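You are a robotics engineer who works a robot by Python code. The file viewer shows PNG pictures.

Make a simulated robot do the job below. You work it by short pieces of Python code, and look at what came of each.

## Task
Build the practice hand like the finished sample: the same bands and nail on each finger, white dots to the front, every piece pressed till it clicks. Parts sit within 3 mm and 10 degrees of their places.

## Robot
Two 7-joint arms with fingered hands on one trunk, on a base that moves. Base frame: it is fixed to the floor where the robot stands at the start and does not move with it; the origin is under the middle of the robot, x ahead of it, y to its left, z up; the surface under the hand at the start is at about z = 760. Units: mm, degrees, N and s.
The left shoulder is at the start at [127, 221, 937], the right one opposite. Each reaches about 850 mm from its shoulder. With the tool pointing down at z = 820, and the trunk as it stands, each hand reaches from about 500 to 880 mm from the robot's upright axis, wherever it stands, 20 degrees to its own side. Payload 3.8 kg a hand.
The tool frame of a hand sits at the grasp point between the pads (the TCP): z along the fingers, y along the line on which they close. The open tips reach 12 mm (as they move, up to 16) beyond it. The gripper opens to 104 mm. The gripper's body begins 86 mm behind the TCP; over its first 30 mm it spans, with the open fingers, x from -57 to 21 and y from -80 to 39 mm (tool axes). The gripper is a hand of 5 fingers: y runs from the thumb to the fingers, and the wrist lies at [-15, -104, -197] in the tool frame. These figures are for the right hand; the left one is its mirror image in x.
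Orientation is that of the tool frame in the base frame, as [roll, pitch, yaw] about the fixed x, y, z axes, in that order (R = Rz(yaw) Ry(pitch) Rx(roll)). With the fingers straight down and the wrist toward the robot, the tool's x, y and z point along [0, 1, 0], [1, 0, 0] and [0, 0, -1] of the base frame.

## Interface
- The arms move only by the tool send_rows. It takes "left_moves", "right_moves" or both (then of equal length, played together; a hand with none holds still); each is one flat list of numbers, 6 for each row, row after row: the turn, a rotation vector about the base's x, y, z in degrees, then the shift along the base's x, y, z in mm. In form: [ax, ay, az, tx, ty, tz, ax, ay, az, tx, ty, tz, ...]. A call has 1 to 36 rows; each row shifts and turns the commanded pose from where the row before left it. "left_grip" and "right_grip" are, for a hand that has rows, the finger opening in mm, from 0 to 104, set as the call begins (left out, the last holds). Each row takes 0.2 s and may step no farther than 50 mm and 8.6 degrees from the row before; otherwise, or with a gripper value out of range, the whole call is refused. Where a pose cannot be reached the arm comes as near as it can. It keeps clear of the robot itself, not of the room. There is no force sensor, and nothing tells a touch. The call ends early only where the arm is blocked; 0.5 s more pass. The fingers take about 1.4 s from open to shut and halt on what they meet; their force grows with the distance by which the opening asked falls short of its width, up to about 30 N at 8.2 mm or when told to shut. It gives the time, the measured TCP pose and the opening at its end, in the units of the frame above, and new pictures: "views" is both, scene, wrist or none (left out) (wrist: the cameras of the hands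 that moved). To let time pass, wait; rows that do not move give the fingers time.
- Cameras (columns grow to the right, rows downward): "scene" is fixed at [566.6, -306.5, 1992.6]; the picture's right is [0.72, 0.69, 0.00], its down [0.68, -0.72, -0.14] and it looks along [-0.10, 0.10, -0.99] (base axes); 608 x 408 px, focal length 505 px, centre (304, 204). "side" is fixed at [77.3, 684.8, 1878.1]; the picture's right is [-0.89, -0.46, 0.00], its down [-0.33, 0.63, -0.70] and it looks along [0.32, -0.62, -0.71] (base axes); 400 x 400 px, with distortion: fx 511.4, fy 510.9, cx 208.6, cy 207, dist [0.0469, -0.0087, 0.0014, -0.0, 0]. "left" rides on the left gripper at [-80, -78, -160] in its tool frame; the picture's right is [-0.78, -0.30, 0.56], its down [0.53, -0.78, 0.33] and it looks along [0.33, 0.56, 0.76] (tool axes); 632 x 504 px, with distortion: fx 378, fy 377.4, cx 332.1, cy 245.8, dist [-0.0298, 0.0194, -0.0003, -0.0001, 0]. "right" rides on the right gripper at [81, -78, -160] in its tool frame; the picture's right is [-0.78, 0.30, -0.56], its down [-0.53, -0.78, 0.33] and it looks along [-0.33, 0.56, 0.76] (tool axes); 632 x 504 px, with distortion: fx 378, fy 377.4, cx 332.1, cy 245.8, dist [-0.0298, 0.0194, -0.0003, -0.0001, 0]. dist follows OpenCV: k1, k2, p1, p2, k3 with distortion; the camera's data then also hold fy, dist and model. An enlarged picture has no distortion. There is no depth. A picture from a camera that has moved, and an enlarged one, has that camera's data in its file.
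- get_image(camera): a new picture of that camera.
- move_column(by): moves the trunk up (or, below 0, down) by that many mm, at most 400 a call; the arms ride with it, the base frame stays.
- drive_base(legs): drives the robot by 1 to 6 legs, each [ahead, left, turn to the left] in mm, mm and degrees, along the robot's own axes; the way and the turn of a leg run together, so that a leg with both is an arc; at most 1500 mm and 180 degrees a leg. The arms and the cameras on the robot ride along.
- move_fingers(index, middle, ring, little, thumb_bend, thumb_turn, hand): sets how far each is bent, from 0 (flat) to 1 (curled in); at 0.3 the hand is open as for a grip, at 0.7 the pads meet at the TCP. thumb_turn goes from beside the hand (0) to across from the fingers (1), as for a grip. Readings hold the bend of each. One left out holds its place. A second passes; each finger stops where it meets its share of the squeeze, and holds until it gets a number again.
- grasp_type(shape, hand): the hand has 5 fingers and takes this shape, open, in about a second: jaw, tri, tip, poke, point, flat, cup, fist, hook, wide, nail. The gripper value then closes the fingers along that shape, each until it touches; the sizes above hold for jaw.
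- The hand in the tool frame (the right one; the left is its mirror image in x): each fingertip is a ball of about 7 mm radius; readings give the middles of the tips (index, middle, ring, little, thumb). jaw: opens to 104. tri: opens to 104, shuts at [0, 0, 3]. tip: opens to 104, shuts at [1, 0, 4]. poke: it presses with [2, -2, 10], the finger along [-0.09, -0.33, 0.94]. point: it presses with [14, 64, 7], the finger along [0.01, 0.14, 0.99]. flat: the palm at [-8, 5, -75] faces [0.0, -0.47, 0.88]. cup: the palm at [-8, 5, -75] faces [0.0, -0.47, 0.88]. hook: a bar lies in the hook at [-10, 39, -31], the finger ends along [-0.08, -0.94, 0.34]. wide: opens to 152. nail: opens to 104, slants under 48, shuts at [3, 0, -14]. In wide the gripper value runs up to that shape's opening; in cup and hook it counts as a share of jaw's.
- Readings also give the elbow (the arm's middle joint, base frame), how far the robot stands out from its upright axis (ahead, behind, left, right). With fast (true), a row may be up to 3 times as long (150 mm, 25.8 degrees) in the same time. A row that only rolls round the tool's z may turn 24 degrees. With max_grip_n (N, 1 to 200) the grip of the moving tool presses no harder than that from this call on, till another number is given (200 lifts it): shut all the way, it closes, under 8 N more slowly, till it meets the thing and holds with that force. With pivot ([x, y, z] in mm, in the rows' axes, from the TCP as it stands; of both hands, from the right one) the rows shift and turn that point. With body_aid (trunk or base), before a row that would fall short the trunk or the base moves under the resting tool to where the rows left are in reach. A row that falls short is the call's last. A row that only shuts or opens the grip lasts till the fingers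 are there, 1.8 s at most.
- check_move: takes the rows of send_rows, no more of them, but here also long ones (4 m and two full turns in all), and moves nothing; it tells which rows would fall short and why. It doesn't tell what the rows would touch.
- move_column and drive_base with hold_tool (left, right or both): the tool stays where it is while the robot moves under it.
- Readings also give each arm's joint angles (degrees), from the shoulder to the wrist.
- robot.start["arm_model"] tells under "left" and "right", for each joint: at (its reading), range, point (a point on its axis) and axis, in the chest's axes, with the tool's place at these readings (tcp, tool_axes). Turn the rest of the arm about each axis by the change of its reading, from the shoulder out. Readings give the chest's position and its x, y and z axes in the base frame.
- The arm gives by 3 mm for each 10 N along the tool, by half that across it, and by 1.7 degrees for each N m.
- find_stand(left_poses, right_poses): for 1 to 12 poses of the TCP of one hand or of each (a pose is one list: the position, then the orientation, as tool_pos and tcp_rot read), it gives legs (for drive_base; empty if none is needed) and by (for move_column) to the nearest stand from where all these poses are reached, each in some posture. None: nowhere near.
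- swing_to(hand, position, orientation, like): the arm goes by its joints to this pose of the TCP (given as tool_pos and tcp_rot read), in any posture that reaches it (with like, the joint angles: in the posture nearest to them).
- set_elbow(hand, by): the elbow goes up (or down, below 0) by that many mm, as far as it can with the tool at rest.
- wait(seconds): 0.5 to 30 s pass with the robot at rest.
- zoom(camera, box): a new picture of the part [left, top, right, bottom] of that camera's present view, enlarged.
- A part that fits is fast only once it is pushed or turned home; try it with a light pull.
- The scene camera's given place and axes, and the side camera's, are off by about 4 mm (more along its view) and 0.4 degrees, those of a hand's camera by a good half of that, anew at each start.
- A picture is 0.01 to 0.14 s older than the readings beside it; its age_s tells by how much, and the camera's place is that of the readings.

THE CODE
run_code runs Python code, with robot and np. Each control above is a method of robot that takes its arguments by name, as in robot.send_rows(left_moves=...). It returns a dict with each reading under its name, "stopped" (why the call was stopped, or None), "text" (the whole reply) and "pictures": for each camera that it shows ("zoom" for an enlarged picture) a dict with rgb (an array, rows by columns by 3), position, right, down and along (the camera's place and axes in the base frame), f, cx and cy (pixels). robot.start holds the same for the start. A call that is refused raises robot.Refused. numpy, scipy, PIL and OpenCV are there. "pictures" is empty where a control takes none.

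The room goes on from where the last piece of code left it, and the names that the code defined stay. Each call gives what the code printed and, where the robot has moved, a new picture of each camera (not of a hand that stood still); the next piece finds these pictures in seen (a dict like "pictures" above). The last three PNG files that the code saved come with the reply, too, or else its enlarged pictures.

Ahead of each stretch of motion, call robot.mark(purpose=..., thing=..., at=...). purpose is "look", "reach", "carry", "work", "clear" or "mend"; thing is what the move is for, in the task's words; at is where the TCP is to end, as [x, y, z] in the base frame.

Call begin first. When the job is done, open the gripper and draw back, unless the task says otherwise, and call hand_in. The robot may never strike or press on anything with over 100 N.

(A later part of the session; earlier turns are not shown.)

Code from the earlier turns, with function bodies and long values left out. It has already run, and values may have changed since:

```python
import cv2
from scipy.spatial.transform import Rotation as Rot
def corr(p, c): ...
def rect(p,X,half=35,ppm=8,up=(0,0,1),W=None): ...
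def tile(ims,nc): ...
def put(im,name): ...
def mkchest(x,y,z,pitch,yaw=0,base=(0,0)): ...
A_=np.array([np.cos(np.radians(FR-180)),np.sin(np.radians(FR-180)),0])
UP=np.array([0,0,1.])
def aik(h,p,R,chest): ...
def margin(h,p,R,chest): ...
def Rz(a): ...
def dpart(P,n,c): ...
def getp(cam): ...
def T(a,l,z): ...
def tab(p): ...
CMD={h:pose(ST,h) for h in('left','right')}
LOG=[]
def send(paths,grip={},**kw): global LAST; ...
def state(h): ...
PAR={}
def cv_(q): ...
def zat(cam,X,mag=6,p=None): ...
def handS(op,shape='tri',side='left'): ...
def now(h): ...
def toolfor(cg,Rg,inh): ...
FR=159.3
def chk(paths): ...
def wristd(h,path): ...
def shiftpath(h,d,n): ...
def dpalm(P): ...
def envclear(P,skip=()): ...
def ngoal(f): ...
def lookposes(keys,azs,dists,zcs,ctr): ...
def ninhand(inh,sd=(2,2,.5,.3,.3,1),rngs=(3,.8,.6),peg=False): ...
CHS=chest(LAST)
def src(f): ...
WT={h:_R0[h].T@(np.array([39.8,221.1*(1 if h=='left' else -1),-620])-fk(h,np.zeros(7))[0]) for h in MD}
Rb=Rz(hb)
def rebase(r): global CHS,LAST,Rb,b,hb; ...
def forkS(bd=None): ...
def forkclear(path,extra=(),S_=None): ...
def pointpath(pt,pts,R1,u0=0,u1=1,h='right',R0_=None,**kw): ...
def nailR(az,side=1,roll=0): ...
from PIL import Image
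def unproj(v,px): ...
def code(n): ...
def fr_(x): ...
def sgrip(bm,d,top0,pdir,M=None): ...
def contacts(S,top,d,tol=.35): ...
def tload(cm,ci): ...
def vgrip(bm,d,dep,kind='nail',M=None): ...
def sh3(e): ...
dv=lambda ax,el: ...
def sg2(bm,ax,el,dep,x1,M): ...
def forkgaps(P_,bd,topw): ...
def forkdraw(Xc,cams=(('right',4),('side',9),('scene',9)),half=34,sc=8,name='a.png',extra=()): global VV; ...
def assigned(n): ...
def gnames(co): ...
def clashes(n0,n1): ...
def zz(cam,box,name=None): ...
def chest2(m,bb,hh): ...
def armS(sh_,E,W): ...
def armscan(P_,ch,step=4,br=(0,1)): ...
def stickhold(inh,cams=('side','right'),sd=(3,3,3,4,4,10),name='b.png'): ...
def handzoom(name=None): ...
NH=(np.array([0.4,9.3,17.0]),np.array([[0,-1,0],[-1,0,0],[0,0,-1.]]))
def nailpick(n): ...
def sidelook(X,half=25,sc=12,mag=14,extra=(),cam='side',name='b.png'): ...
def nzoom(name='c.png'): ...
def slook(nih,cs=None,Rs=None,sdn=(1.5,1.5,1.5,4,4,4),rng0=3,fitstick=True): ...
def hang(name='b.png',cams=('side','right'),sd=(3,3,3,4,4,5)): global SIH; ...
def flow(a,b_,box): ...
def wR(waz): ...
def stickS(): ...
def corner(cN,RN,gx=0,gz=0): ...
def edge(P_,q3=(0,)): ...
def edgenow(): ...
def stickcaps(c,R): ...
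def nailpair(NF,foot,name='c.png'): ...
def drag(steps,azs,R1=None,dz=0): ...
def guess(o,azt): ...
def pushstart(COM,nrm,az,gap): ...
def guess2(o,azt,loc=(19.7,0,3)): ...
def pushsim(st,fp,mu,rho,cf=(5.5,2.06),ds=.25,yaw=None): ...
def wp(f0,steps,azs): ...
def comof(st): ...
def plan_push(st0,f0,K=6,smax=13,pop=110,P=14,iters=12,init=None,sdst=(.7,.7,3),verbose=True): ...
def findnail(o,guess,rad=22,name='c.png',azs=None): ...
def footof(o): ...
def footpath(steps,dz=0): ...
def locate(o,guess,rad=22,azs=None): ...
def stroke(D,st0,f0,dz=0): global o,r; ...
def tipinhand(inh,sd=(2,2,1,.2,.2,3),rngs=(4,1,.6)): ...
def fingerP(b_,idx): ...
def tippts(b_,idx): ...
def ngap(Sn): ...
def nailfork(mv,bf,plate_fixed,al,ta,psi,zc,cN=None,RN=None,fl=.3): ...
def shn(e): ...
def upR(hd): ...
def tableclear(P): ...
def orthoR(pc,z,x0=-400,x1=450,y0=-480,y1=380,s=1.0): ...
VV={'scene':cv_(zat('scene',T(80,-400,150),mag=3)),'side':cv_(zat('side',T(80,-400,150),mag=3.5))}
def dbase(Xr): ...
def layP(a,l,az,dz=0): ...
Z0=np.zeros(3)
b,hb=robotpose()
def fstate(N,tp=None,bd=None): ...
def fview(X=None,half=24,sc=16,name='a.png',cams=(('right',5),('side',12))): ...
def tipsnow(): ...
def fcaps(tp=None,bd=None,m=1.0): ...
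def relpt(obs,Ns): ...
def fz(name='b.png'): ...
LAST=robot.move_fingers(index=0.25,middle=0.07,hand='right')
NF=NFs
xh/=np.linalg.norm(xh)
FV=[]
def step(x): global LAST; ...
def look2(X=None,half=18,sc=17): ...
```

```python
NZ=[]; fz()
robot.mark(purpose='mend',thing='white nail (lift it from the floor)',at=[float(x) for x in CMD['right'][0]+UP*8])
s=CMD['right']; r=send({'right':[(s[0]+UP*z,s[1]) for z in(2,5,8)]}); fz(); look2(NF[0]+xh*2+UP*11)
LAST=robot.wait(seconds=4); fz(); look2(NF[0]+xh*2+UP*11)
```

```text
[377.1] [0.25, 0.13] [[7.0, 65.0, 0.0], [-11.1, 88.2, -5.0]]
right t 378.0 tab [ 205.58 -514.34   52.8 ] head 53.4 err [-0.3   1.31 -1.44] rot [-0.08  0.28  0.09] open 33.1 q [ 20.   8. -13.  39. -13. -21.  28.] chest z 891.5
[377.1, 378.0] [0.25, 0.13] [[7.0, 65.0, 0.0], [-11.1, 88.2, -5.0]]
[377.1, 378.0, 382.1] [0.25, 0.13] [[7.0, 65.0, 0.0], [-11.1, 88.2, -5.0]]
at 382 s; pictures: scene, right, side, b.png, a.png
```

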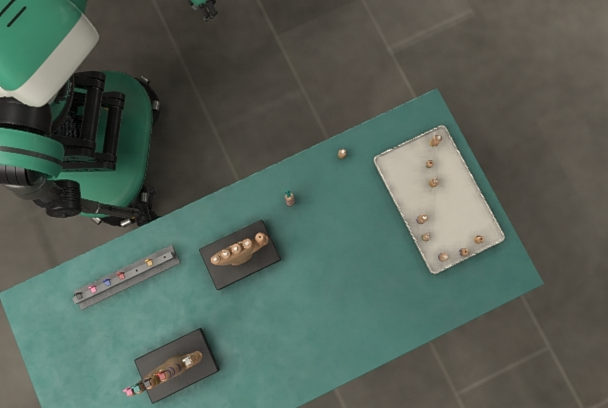

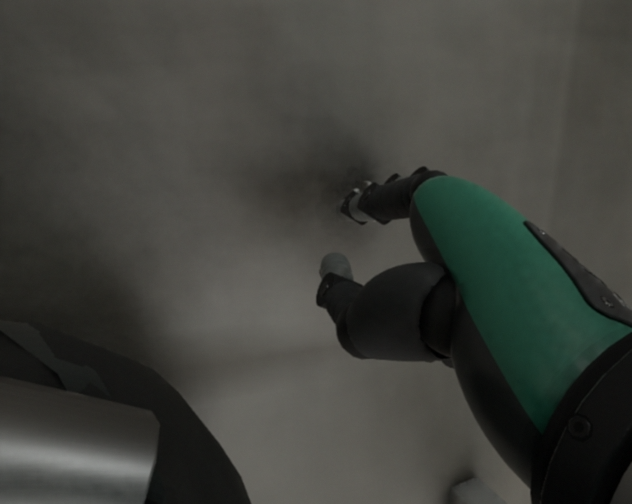

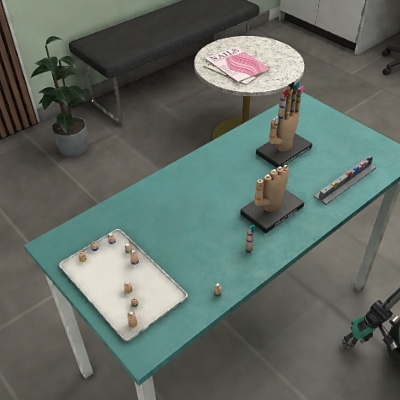

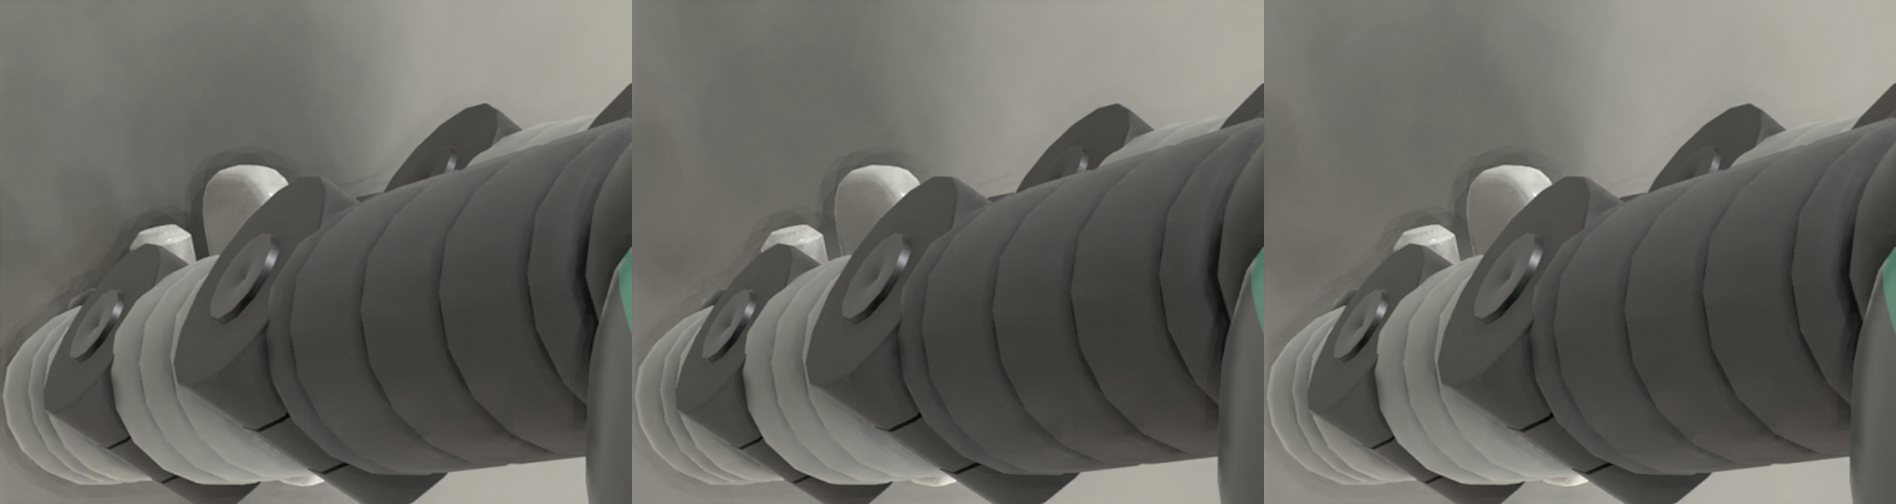

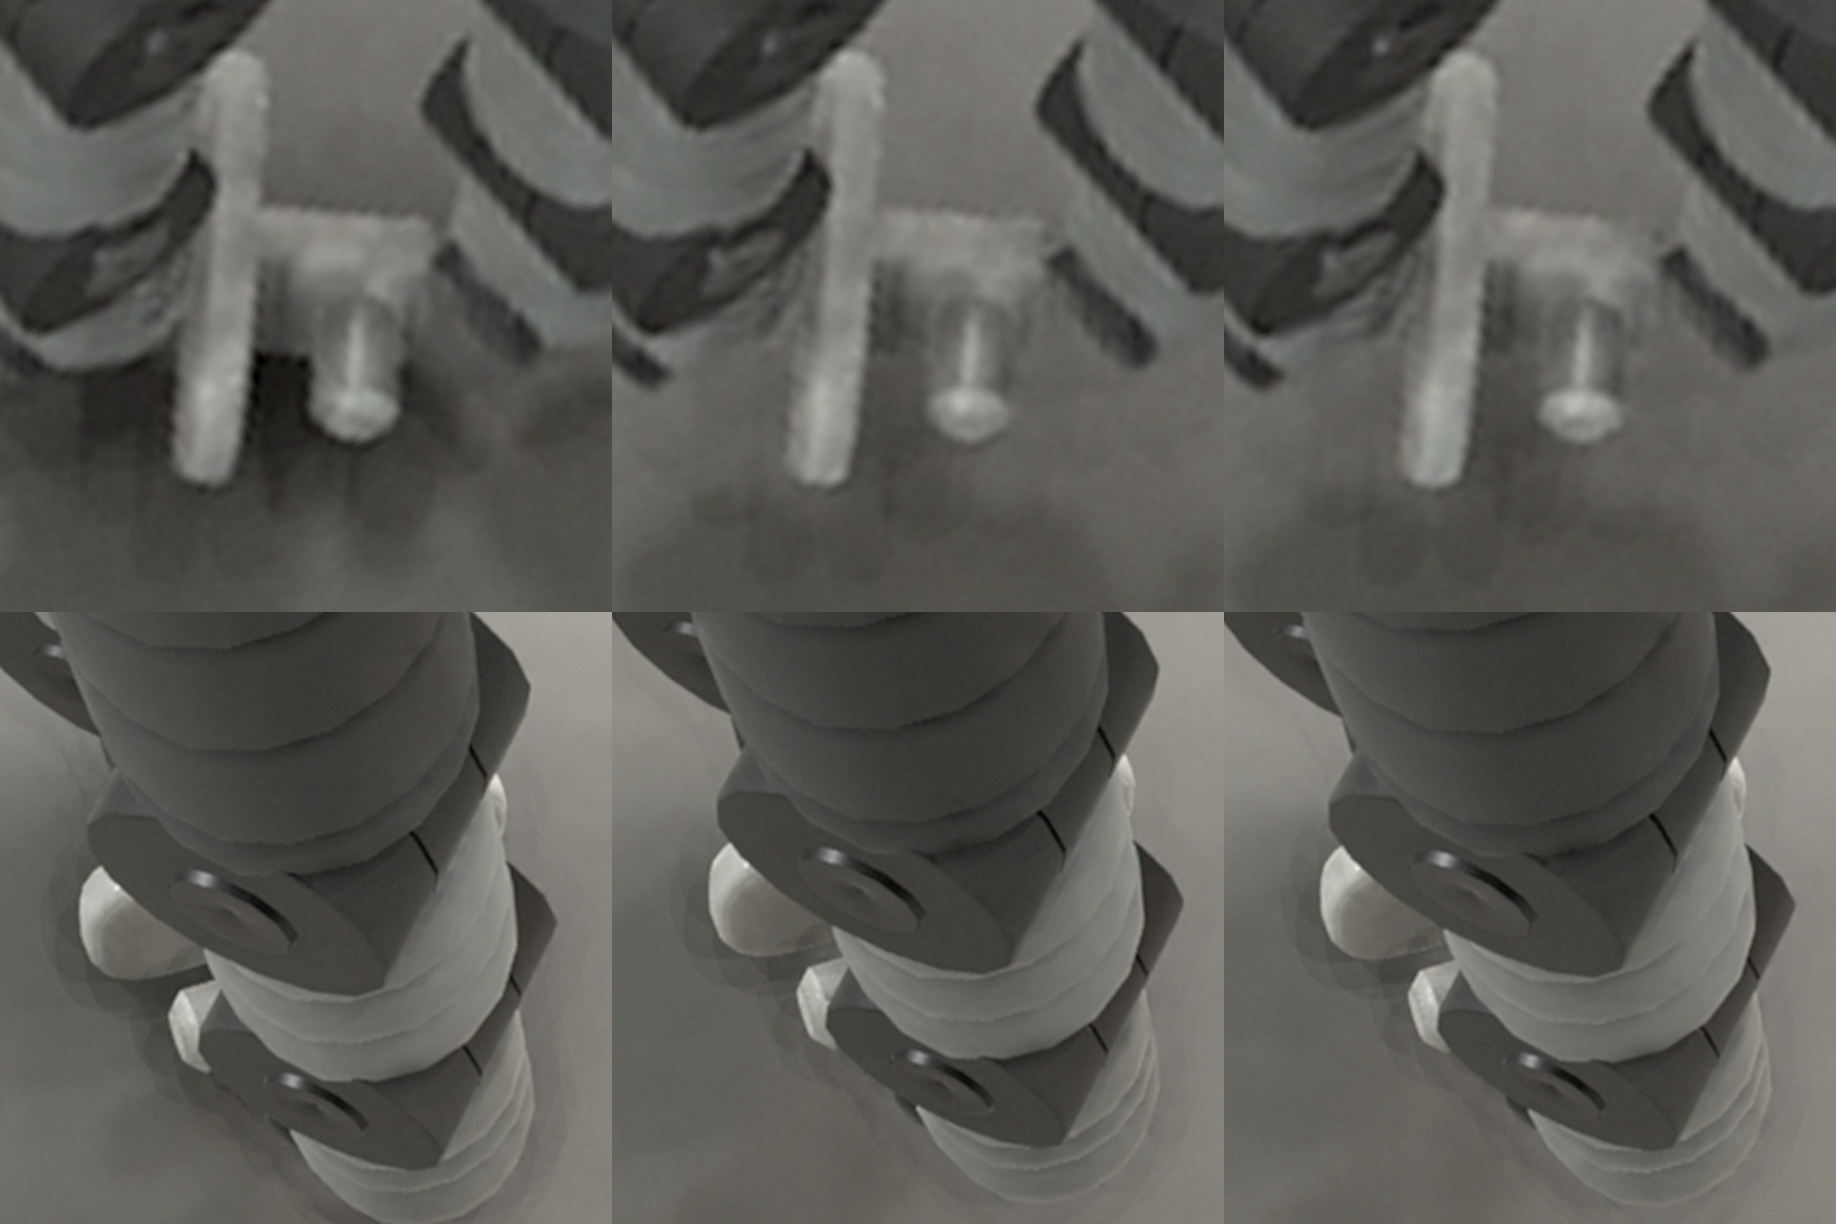

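```python
pk=[x for x in LOG if x[0]=='right' and abs(x[1]-376.3)<.06][0]; NAZ=NF[2]-3; Nw=(NF[0]-xh*1.5,nailR(NAZ,1,6)); FN=(pk[3][1].T@(Nw[0]-pk[3][0]),pk[3][1].T@Nw[1]); RK=pk[2][1]; print(FN[0])
s=CMD['right']; path=pointpath(Z0,[s[0]+UP*30,s[0]+T(15,10,70),s[0]+T(25,15,110)],s[1],v0=4,v1=4,vmax=20,acc=3); print(len(path),wristd('right',path).round()); assert chk({'right':path})
robot.mark(purpose='mend',thing='white nail (carry it from the floor up to the table)',at=[float(x) for x in path[-1][0]+UP*280])
r=send({'right':path}); fz(); edgenow()
def same(): 
    g=lambda im:cv2.GaussianBlur(cv2.cvtColor(im,cv2.COLOR_RGB2GRAY).astype(np.float32),(0,0),1.5); a_,b_=g(NZ[1][1]),g(NZ[-1][1]); r_=cv2.matchTemplate(b_[130:300,100:330],a_[160:260,130:300],cv2.TM_CCOEFF_NORMED); j,i=np.unravel_index(r_.argmax(),r_.shape); print('nail shift px',i-30,j-30,round(float(r_.max()),2)); return max(abs(i-30),abs(j-30))<=4 and r_.max()>.7
if same():
    r=robot.move_column(by=280); rebase(r); SH=CHS[0]+CHS[1]@[39.6,-221.1,0]; fz(); same()
```

```text
[ 1.55 78.65  2.45]
11 [601. 594. 583. 571. 556. 544. 533. 523. 516. 510. 506.]
right t 384.7 tab [ 229.29 -501.85  163.9 ] head 53.3 err [-1.59 -1.2  -0.34] rot [-0.03  0.37 -0.01] open 33.1 q [  2.  20. -13.  83.  -0. -45.  23.] chest z 891.5
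[378.0, 382.1, 384.7] [0.25, 0.13] [[7.0, 65.0, 0.0], [-11.1, 88.2, -5.0]]
elbow [ 139. -715.  615.] edge clearance 179
nail shift px 1 -2 0.69
at 385 s; pictures: scene, right, side, b.png
```

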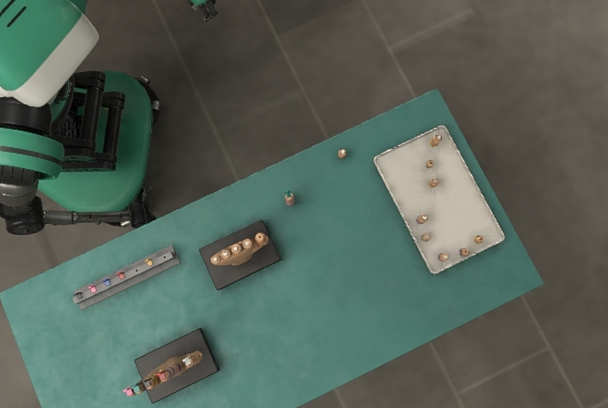

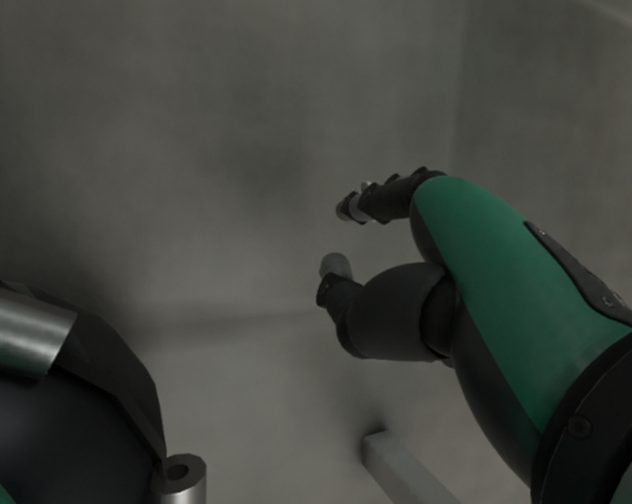

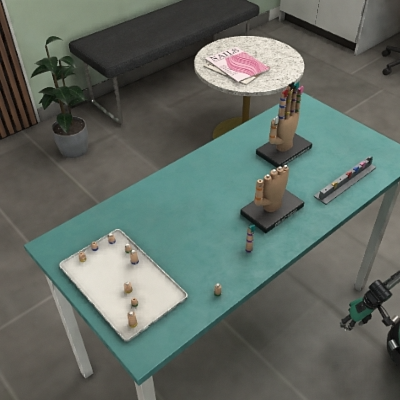

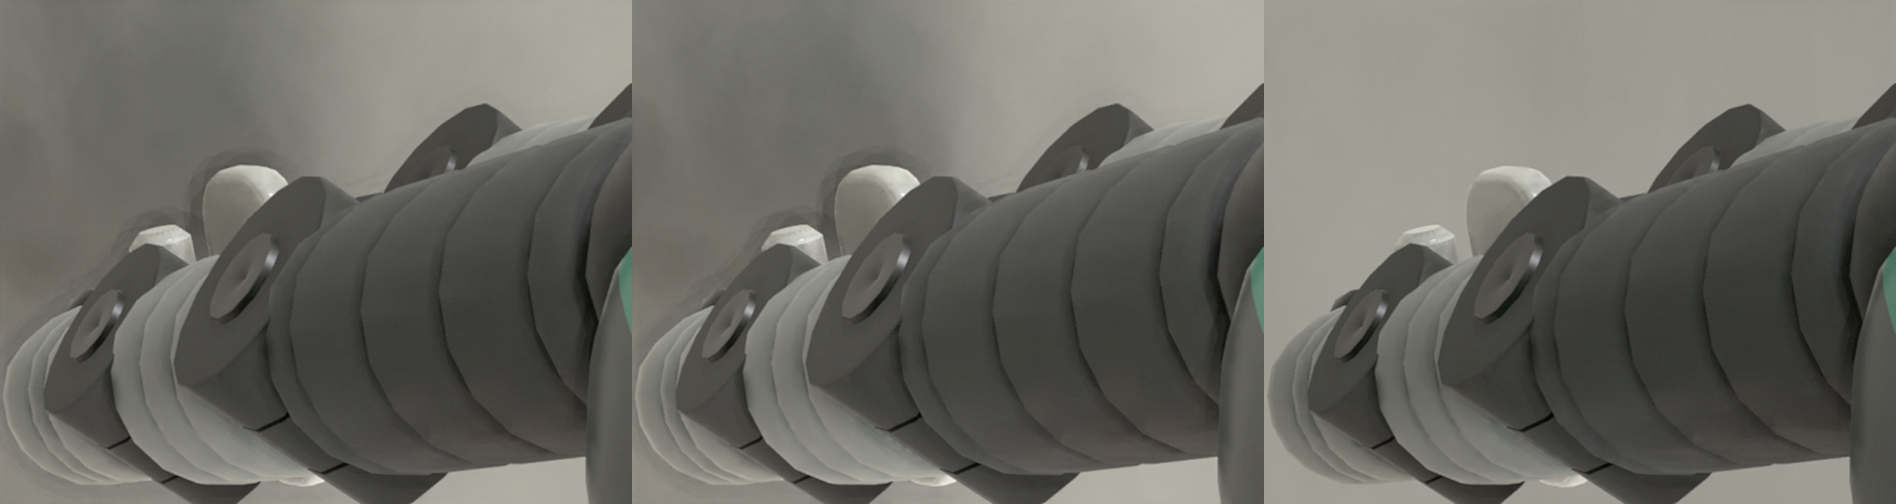

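```python
r=robot.move_column(by=280); rebase(r); SH=CHS[0]+CHS[1]@[39.6,-221.1,0]; fz(); edgenow()
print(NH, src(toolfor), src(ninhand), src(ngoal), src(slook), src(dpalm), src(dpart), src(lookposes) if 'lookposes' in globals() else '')
```

```text
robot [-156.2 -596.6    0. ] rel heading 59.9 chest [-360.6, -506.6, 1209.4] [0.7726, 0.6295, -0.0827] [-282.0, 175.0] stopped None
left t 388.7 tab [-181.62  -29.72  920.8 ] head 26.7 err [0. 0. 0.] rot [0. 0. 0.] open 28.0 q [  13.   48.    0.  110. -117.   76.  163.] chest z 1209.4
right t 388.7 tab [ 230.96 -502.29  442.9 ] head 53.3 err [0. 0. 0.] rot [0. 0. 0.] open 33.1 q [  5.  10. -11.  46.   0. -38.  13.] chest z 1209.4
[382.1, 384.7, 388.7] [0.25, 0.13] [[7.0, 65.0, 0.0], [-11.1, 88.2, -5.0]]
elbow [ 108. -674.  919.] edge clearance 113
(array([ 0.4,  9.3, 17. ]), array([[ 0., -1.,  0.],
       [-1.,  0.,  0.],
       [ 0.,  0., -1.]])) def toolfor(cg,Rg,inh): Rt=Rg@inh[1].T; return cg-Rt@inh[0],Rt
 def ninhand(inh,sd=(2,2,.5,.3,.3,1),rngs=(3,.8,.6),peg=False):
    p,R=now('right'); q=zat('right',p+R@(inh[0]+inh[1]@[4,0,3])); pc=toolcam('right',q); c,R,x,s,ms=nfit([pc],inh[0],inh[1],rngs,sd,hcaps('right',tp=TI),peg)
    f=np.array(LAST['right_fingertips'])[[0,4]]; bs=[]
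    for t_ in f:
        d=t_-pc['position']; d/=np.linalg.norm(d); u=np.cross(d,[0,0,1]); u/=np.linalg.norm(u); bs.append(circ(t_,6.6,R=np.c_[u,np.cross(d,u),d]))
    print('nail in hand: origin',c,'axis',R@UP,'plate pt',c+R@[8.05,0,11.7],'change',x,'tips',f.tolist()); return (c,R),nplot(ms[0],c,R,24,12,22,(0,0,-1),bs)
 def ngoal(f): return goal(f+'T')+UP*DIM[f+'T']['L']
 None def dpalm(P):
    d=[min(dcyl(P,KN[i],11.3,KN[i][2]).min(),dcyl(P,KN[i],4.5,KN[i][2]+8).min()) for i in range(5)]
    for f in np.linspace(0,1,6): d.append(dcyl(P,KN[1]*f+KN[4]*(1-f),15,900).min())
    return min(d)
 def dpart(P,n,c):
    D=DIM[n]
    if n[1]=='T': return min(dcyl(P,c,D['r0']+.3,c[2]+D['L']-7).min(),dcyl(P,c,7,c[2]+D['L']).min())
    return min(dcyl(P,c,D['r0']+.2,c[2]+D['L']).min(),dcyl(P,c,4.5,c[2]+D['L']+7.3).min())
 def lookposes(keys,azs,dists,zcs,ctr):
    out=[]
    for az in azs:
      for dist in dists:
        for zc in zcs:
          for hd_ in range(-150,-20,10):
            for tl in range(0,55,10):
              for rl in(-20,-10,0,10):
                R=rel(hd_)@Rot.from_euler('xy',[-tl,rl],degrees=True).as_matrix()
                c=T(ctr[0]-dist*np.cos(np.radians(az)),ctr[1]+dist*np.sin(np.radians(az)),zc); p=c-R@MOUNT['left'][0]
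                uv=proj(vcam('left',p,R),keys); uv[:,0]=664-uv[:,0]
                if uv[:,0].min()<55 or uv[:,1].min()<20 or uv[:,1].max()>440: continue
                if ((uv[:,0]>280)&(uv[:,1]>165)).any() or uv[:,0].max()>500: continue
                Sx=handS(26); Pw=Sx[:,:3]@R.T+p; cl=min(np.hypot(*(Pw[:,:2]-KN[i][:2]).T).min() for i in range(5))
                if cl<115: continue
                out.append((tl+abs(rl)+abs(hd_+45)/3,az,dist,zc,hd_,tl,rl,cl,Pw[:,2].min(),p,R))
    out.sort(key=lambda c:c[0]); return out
at 389 s; pictures: scene, right, left, side, b.png
```

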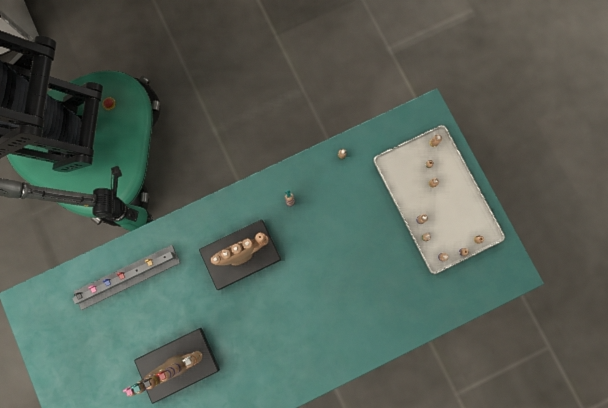

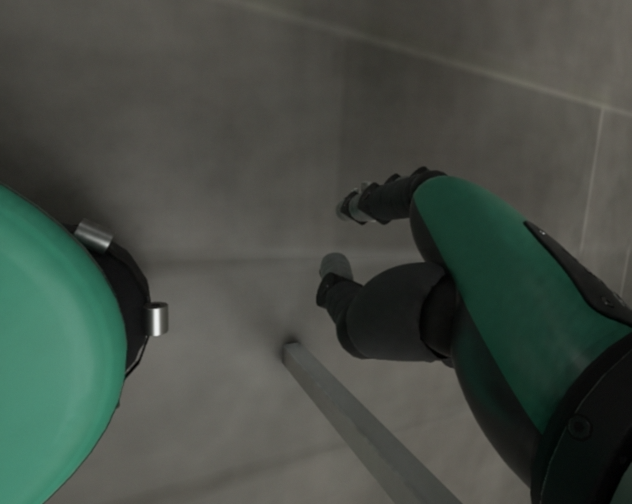

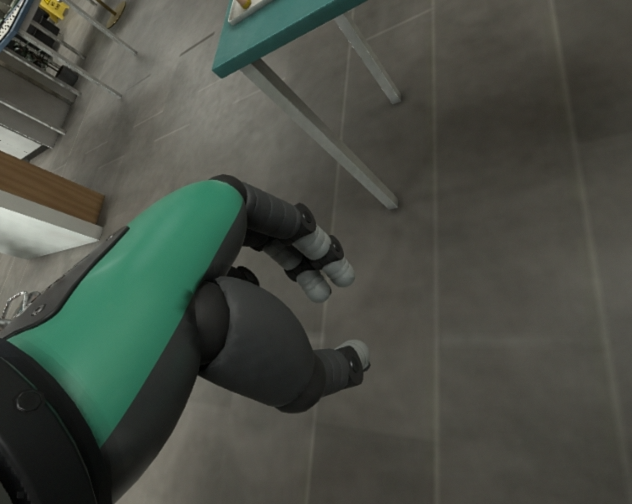

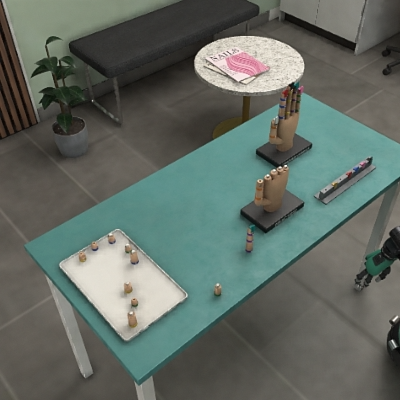

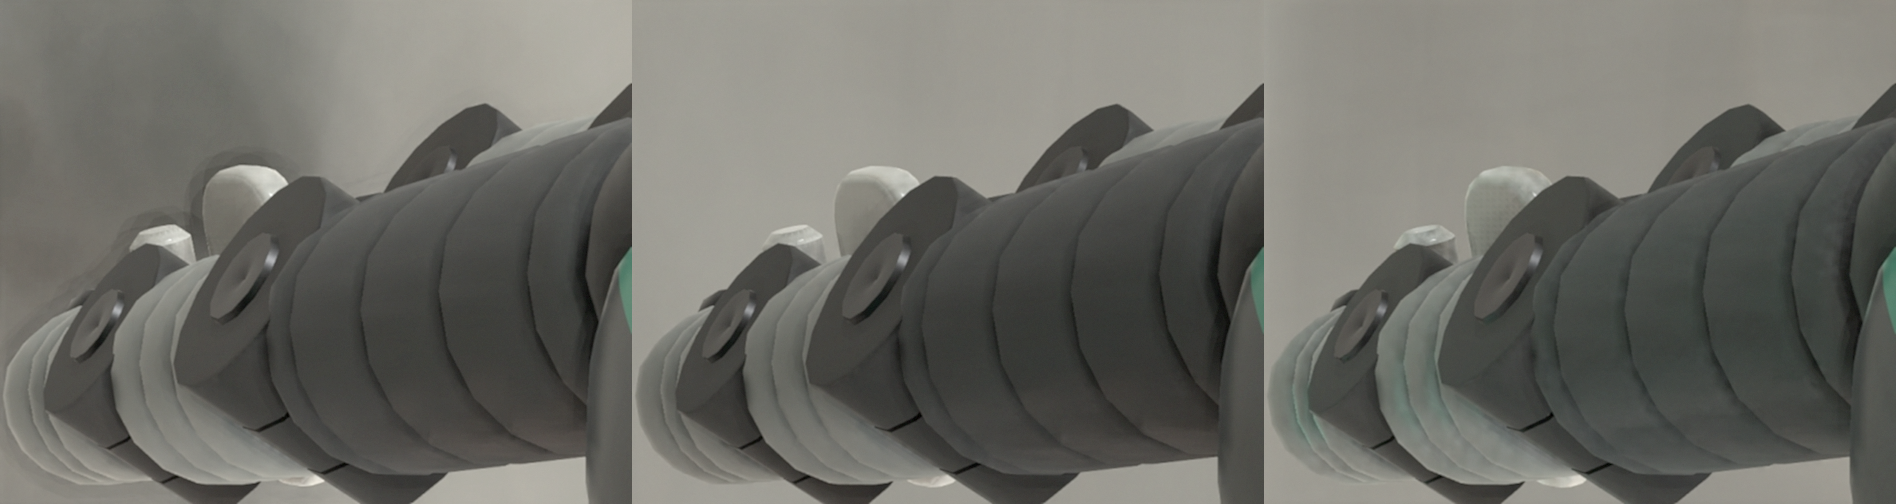

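```python
def NHe(e,org=(0.4,9.3,17.3)):
    """nail in the tool for a pinch that leans by e toward the nail's +y"""
    c,R=np.array(org,float),NH[1]; piv=c+R@[8.3,0,13.5]; Q=Rot.from_rotvec(R[:,0]*np.radians(e)).as_matrix(); R2=Q@R
    return piv-R2@[8.3,0,13.5],R2
print('wrist in nail axes',NHe(30)[1].T@(WT['right']-NHe(30)[0]))
TS=np.r_[handS(22,'tip','right'),[(81,-78,-160,22),(-15,-104,-197,42),(-15,-45,-125,38)]]
def wS(P_,S_): return np.c_[S_[:,:3]@P_[1].T+P_[0],S_[:,3]]
b0=T(107,10,0); h0=-27.5+FR-180; ch0=mkchest(-30.6+293*np.sin(np.radians(3)),0,1249,3,h0,b0[:2])
for e in(20,25,30,35):
    Pm=toolfor(ngoal('o'),Rz(FR),NHe(e)); print('e',e,'mount: clear',envclear(wS(Pm,TS[1:]),skip=('oT',)),'margin S4',margin('right',*Pm,CHS)[0].max().round(),'S0',margin('right',*Pm,ch0)[0].max().round(),'d',np.linalg.norm(Pm[0]+Pm[1]@WT['right']-SH).round())
    for (a,l) in((415,-290),(420,-200)):
      o=[]
      for az in(-105,-120,-135,-150,-165,-180):
        Pp=toolfor(T(a,l,760.6+5.75),nailR(az+FR-180,1,6),NHe(e)); c_=tableclear(wS(Pp,TS[np.linalg.norm(TS[:,:3],axis=1)>28])); o.append((az,round(c_[0]),c_[1],int(margin('right',*Pp,CHS)[0].max()),int(margin('right',*Pp,ch0)[0].max())))
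      print('   ',a,l,o)
```

```text
wrist in nail axes [113.76 113.78 179.85]
Traceback (most recent call last):
  File "code344", line 10, in <module>
    Pm=toolfor(ngoal('o'),Rz(FR),NHe(e)); print('e',e,'mount: clear',envclear(wS(Pm,TS[1:]),skip=('oT',)),'margin S4',margin('right',*Pm,CHS)[0].max().round(),'S0',margin('right',*Pm,ch0)[0].max().round(),'d',np.linalg.norm(Pm[0]+Pm[1]@WT['right']-SH).round())
                                                                                                                      ~~~~~~^^^^^^^^^^^^^^^^^
  File "code12", line 30, in margin
    o=aik(h,p,R,chest)
  File "code12", line 22, in aik
    e=Rot.from_matrix(Rs).as_euler('YXZ',degrees=True); w=Rot.from_matrix((Rs@R4).transpose(0,2,1)@Rc@R0[h].T).as_euler('ZYZ',degrees=True)
                                                          ~~~~~~~~~~~~~~~^^^^^^^^^^^^^^^^^^^^^^^^^^^^^^^^^^^^^
ValueError: Non-positive determinant (left-handed or null coordinate frame) in rotation matrix 0: [[ 0.47 -0.2  -0.83]
 [-0.16  0.94 -0.31]
 [-0.88 -0.29 -0.43]].
at 389 s; pictures: none, as the robot has not moved
```

```python
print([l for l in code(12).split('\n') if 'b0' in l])
import re
ln=[l for l in code(12).split('\n') if re.search(r'\bb0\s*=',l)][0]; part=[s for s in ln.split(';') if re.search(r'\bb0\s*=',s)][0].strip(); print(part); exec(part); print(b0)
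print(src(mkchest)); print(aik('right',*CMD['right'],CHS)[0][0,0].round(),LAST['right_joint angles'])
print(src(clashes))
```

```text
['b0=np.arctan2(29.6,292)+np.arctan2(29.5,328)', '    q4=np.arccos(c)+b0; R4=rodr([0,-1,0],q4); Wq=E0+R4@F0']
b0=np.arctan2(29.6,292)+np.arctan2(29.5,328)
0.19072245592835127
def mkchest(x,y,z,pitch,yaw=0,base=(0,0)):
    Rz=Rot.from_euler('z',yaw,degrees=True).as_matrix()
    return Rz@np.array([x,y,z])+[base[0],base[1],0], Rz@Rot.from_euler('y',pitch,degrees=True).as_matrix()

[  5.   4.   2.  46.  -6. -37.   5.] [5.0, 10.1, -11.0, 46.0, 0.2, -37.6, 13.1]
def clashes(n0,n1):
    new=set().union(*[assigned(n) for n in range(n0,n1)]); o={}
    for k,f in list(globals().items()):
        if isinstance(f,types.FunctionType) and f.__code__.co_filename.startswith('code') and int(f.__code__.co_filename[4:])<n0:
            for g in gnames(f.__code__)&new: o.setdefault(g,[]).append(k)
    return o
at 389 s; pictures: none, as the robot has not moved
```

```python
print(clashes(293,346))
bS0=T(107,10,0); hS0=-27.5+FR-180; ch0=mkchest(-30.6+293*np.sin(np.radians(3)),0,1249,3,hS0,bS0[:2])
for e in(20,25,30,35):
    Pm=toolfor(ngoal('o'),Rz(FR),NHe(e)); print('e',e,'mount: clear',envclear(wS(Pm,TS[1:]),skip=('oT',)),'margin S4',margin('right',*Pm,CHS)[0].max().round(),'S0',margin('right',*Pm,ch0)[0].max().round(),'d',np.linalg.norm(Pm[0]+Pm[1]@WT['right']-SH).round())
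    for (a,l) in((415,-290),(420,-200)):
      o=[]
      for az in(-105,-120,-135,-150,-165,-180):
        Pp=toolfor(T(a,l,760.6+5.75),nailR(az+FR-180,1,6),NHe(e)); c_=tableclear(wS(Pp,TS[np.linalg.norm(TS[:,:3],axis=1)>28])); o.append((az,round(c_[0]),c_[1],int(margin('right',*Pp,CHS)[0].max()),int(margin('right',*Pp,ch0)[0].max())))
      print('   ',a,l,o)
print(tab(Rz(FR)[:,0]))
```

```text
{'obs': ['add', 'fr_'], 'b0': ['aik'], 'LAST': ['state', 'hcaps', 'comp', 'inhand', 'ninhand', 'nlook', 'robotpose', 'fork', 'forkhold', 'forkS', 'forkdraw', 'stickhold', 'handzoom', 'sidelook', 'nzoom', 'edgenow', 'tipinhand'], 'b': ['lowest', 'probe', 'rebase', 'chestat'], 'hb': ['rebase', 'chestat'], 'tableclear': ['forkclear'], 'VV': ['tri3', 'forkdraw'], 'FOOT': ['wR', 'drag'], 'o': ['stroke'], 'NF': ['nailfork'], 'SH': ['nailfork']}
e 20 mount: clear (np.float64(17.72125006591085), 'palm') margin S4 32.0 S0 32.0 d 579.0
    415 -290 [(-105, -22, 'slab', 20, -99), (-120, -22, 'slab', 31, -99), (-135, -7, 'slab', 55, 21), (-150, 1, 'slab', 50, 16), (-165, 1, 'slab', 48, 13), (-180, 1, 'slab', 48, 26)]
    420 -200 [(-105, -22, 'slab', 19, -99), (-120, -22, 'slab', 33, 21), (-135, -12, 'slab', 52, 17), (-150, 1, 'slab', 57, 13), (-165, 1, 'slab', 56, 19), (-180, 1, 'slab', 50, 40)]
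e 25 mount: clear (np.float64(13.189832706489907), 'palm') margin S4 38.0 S0 33.0 d 568.0
    415 -290 [(-105, -22, 'rack', 15, -99), (-120, -12, 'rack', 30, 6), (-135, -3, 'rack', 54, 17), (-150, 2, 'slab', 48, 12), (-165, 2, 'slab', 47, 11), (-180, 2, 'slab', 50, 24)]
    420 -200 [(-105, -22, 'rack', 20, 6), (-120, -11, 'slab', 28, 18), (-135, -6, 'slab', 53, 13), (-150, 2, 'slab', 59, 11), (-165, 2, 'slab', 56, 19), (-180, 2, 'slab', 52, 39)]
e 30 mount: clear (np.float64(8.592429497936456), 'palm') margin S4 42.0 S0 34.0 d 558.0
    415 -290 [(-105, -22, 'rack', 18, -99), (-120, -12, 'rack', 26, 17), (-135, -3, 'rack', 53, 12), (-150, 3, 'slab', 47, 8), (-165, 3, 'slab', 46, 8), (-180, 3, 'slab', 49, 21)]
    420 -200 [(-105, -22, 'rack', 18, 16), (-120, 0, 'rack', 26, 13), (-135, 3, 'slab', 54, 9), (-150, 3, 'slab', 59, 5), (-165, 3, 'slab', 58, 15), (-180, 3, 'slab', 53, 39)]
e 35 mount: clear (np.float64(3.8686934680630216), 'palm') margin S4 45.0 S0 35.0 d 549.0
    415 -290 [(-105, -22, 'rack', 19, -99), (-120, -12, 'rack', 29, 16), (-135, -2, 'rack', 52, 10), (-150, 4, 'slab', 47, 6), (-165, 4, 'slab', 45, 10), (-180, 4, 'slab', 47, 21)]
    420 -200 [(-105, -22, 'rack', 15, 17), (-120, 0, 'rack', 30, 10), (-135, 4, 'slab', 54, 6), (-150, 4, 'slab', 59, 9), (-165, 4, 'slab', 59, 19), (-180, 4, 'slab', 55, 37)]
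[-1.  0.  0.]
at 389 s; pictures: none, as the robot has not moved
```

```python
R1=Rz((-160+FR-180)-NAZ)@RK; XL=T(418,-285,760.6+5.75); s=CMD['right']; n0=s[0]+s[1]@FN[0]; print(tab(n0))
path=pointpath(FN[0],[n0+T(-5,40,110),T(250,-320,720),T(270,-285,850),T(400,-285,850),XL+UP*15],R1,u0=0.05,u1=.85,v0=5,v1=4,vmax=32,wmax=5.5,acc=4)
FS=forkS([.25,.13]); print(len(path),[tab(x[0]+x[1]@FN[0]).round().tolist() for x in path],wristd('right',path).round())
c_=forkclear(path,S_=FS); print(chk({'right':path}),[int(margin('right',*P_,CHS)[0].max()) for P_ in path]); print([edge(P_,(-45,-15)) for P_ in path[::2]])
```

```text
[ 270.8  -446.85  403.74]
28 [[270.0, -444.0, 411.0], [270.0, -440.0, 421.0], [269.0, -435.0, 435.0], [268.0, -429.0, 452.0], [267.0, -421.0, 472.0], [267.0, -412.0, 495.0], [266.0, -402.0, 520.0], [265.0, -393.0, 545.0], [265.0, -384.0, 567.0], [266.0, -376.0, 589.0], [266.0, -368.0, 610.0], [268.0, -361.0, 630.0], [269.0, -353.0, 651.0], [272.0, -345.0, 672.0], [275.0, -338.0, 693.0], [280.0, -330.0, 714.0], [287.0, -322.0, 737.0], [296.0, -313.0, 760.0], [309.0, -305.0, 783.0], [325.0, -298.0, 800.0], [342.0, -293.0, 812.0], [362.0, -289.0, 818.0], [381.0, -287.0, 817.0], [396.0, -286.0, 811.0], [406.0, -285.0, 803.0], [413.0, -285.0, 794.0], [416.0, -285.0, 787.0], [418.0, -285.0, 781.0]] [589. 581. 570. 557. 543. 527. 512. 499. 489. 481. 475. 471. 468. 467. 468. 471. 475. 482. 492. 503. 516. 528. 540. 550. 558. 564. 568. 571.]
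clear [(104, 'slab'), (101, 'slab'), (99, 'slab'), (99, 'slab'), (98, 'slab'), (97, 'slab'), (96, 'slab'), (89, 'slab'), (81, 'slab'), (74, 'slab'), (72, 'slab'), (72, 'slab'), (71, 'slab'), (65, 'slab'), (59, 'slab'), (55, 'slab'), (49, 'slab'), (44, 'slab'), (41, 'slab'), (41, 'slab'), (47, 'slab'), (53, 'slab'), (51, 'rack'), (44, 'rack'), (40, 'slab'), (32, 'slab'), (24, 'slab'), (19, 'slab')]
True [26, 31, 36, 38, 42, 43, 47, 49, 50, 49, 47, 44, 43, 42, 40, 37, 38, 37, 35, 34, 33, 33, 33, 34, 35, 35, 36, 36]
[[109, 110], [106, 106], [109, 109], [118, 118], [136, 136], [158, 158], [181, 181], [188, 207], [198, 222], [216, 211], [236, 216], [242, 223], [248, 228], [249, 230]]
at 389 s; pictures: scene, side
```

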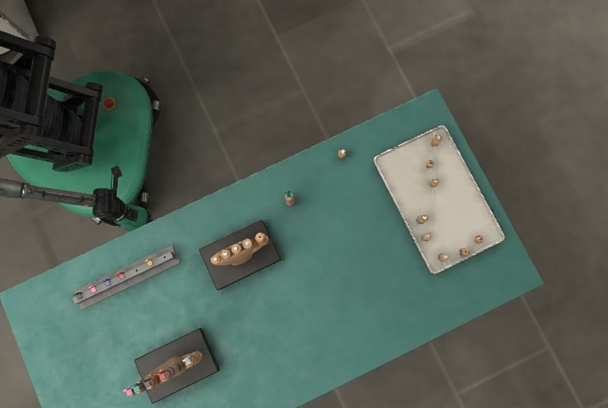

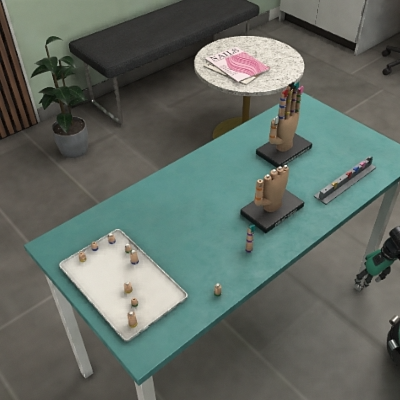

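```python
robot.mark(purpose='mend',thing='white nail (lay it on the table to take it by its plate)',at=[float(x) for x in path[-1][0]-UP*15])
r=send({'right':path}); fz(); p,Rt=now('right'); print(tab(p+Rt@FN[0])); fview(X=p+Rt@FN[0],half=26,sc=14,cams=(('right',5),('side',9)))
```

```text
right t 394.8 tab [ 360.08 -246.22  822.  ] head -34.2 err [-0.75  1.18  1.78] rot [-0.35  0.    0.22] open 33.1 q [  53.   24.  -34.   58.   32. -104.  100.] chest z 1209.6
[384.7, 388.7, 394.8] [0.25, 0.13] [[7.0, 65.0, 0.0], [-11.1, 88.2, -5.0]]
[ 415.3  -282.57  784.08]
at 395 s; pictures: scene, right, side, b.png, a.png
```

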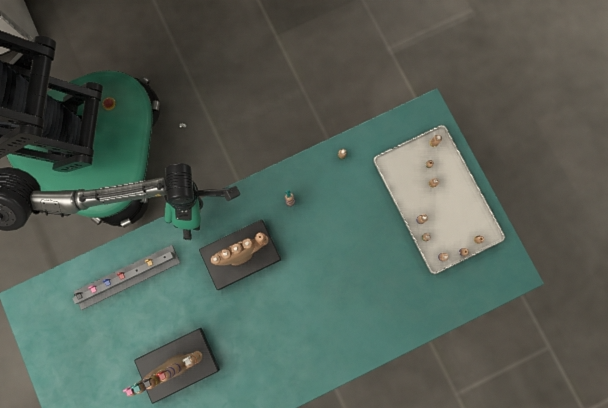

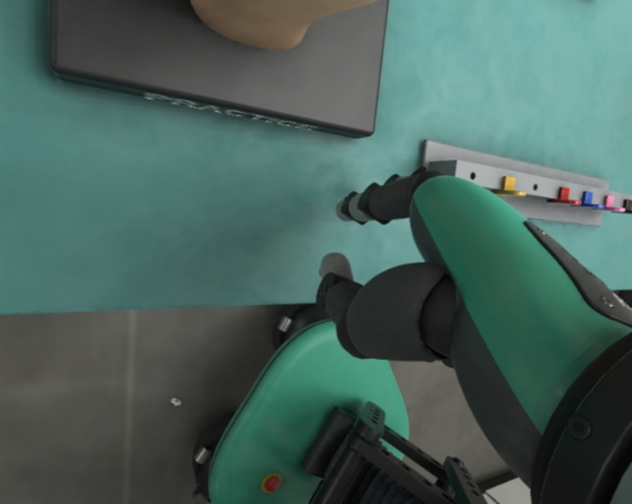

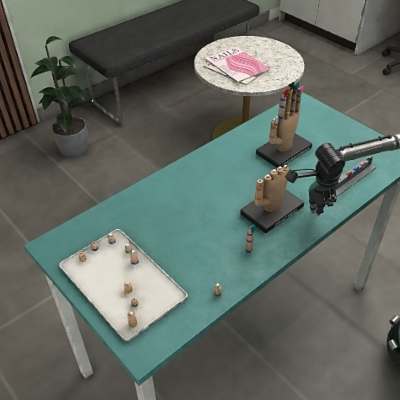

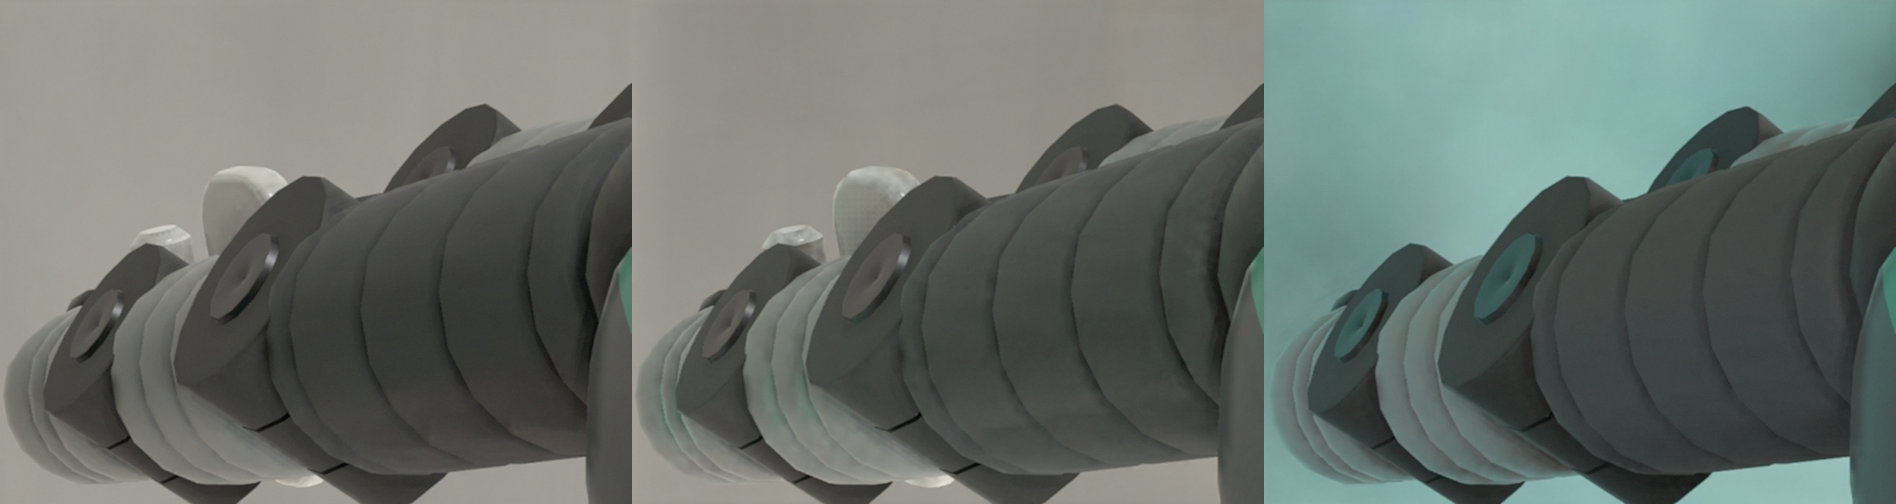

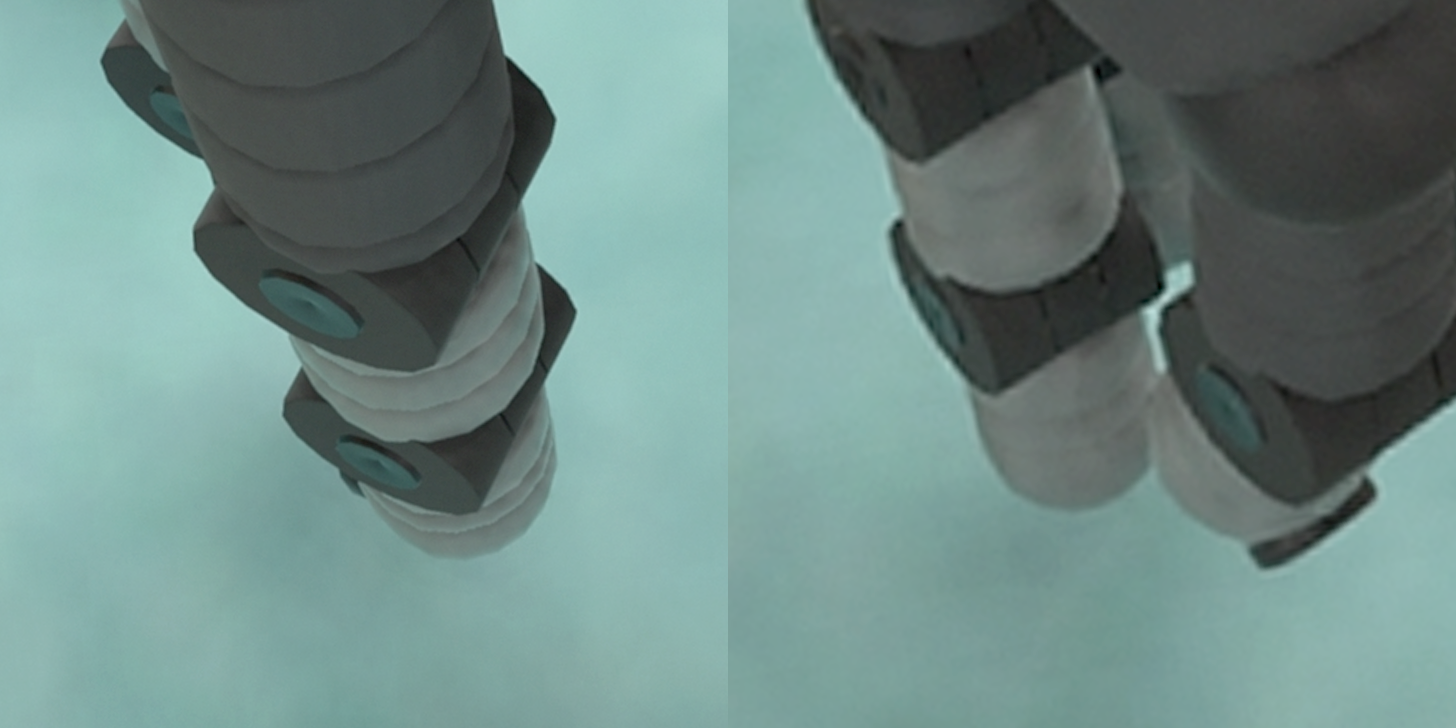

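```python
pc=cv_(getp('scene')); o_,d_=unproj(pc,(182.5,126)); X=o_+d_*(5-o_[2])/d_[2]; print(tab(X),Rb.T@(X-b))
ims=[]
for cam,mag in(('scene',12),('side',12),('right',8)):
    q=zat(cam,X,mag=mag)
    if q is None: print(cam,'no view'); continue
    v=rect(corr(q,PAR[cam]),X,28,11,up=(0,0,1) if cam!='scene' else A_); VV[cam]=v; ims.append(np.clip(v['rgb']*1.4,0,255).astype(np.uint8))
put(tile(ims,len(ims)),'a.png'); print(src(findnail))
```

```text
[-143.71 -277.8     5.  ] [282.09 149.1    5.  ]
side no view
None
at 395 s; pictures: a.png
```

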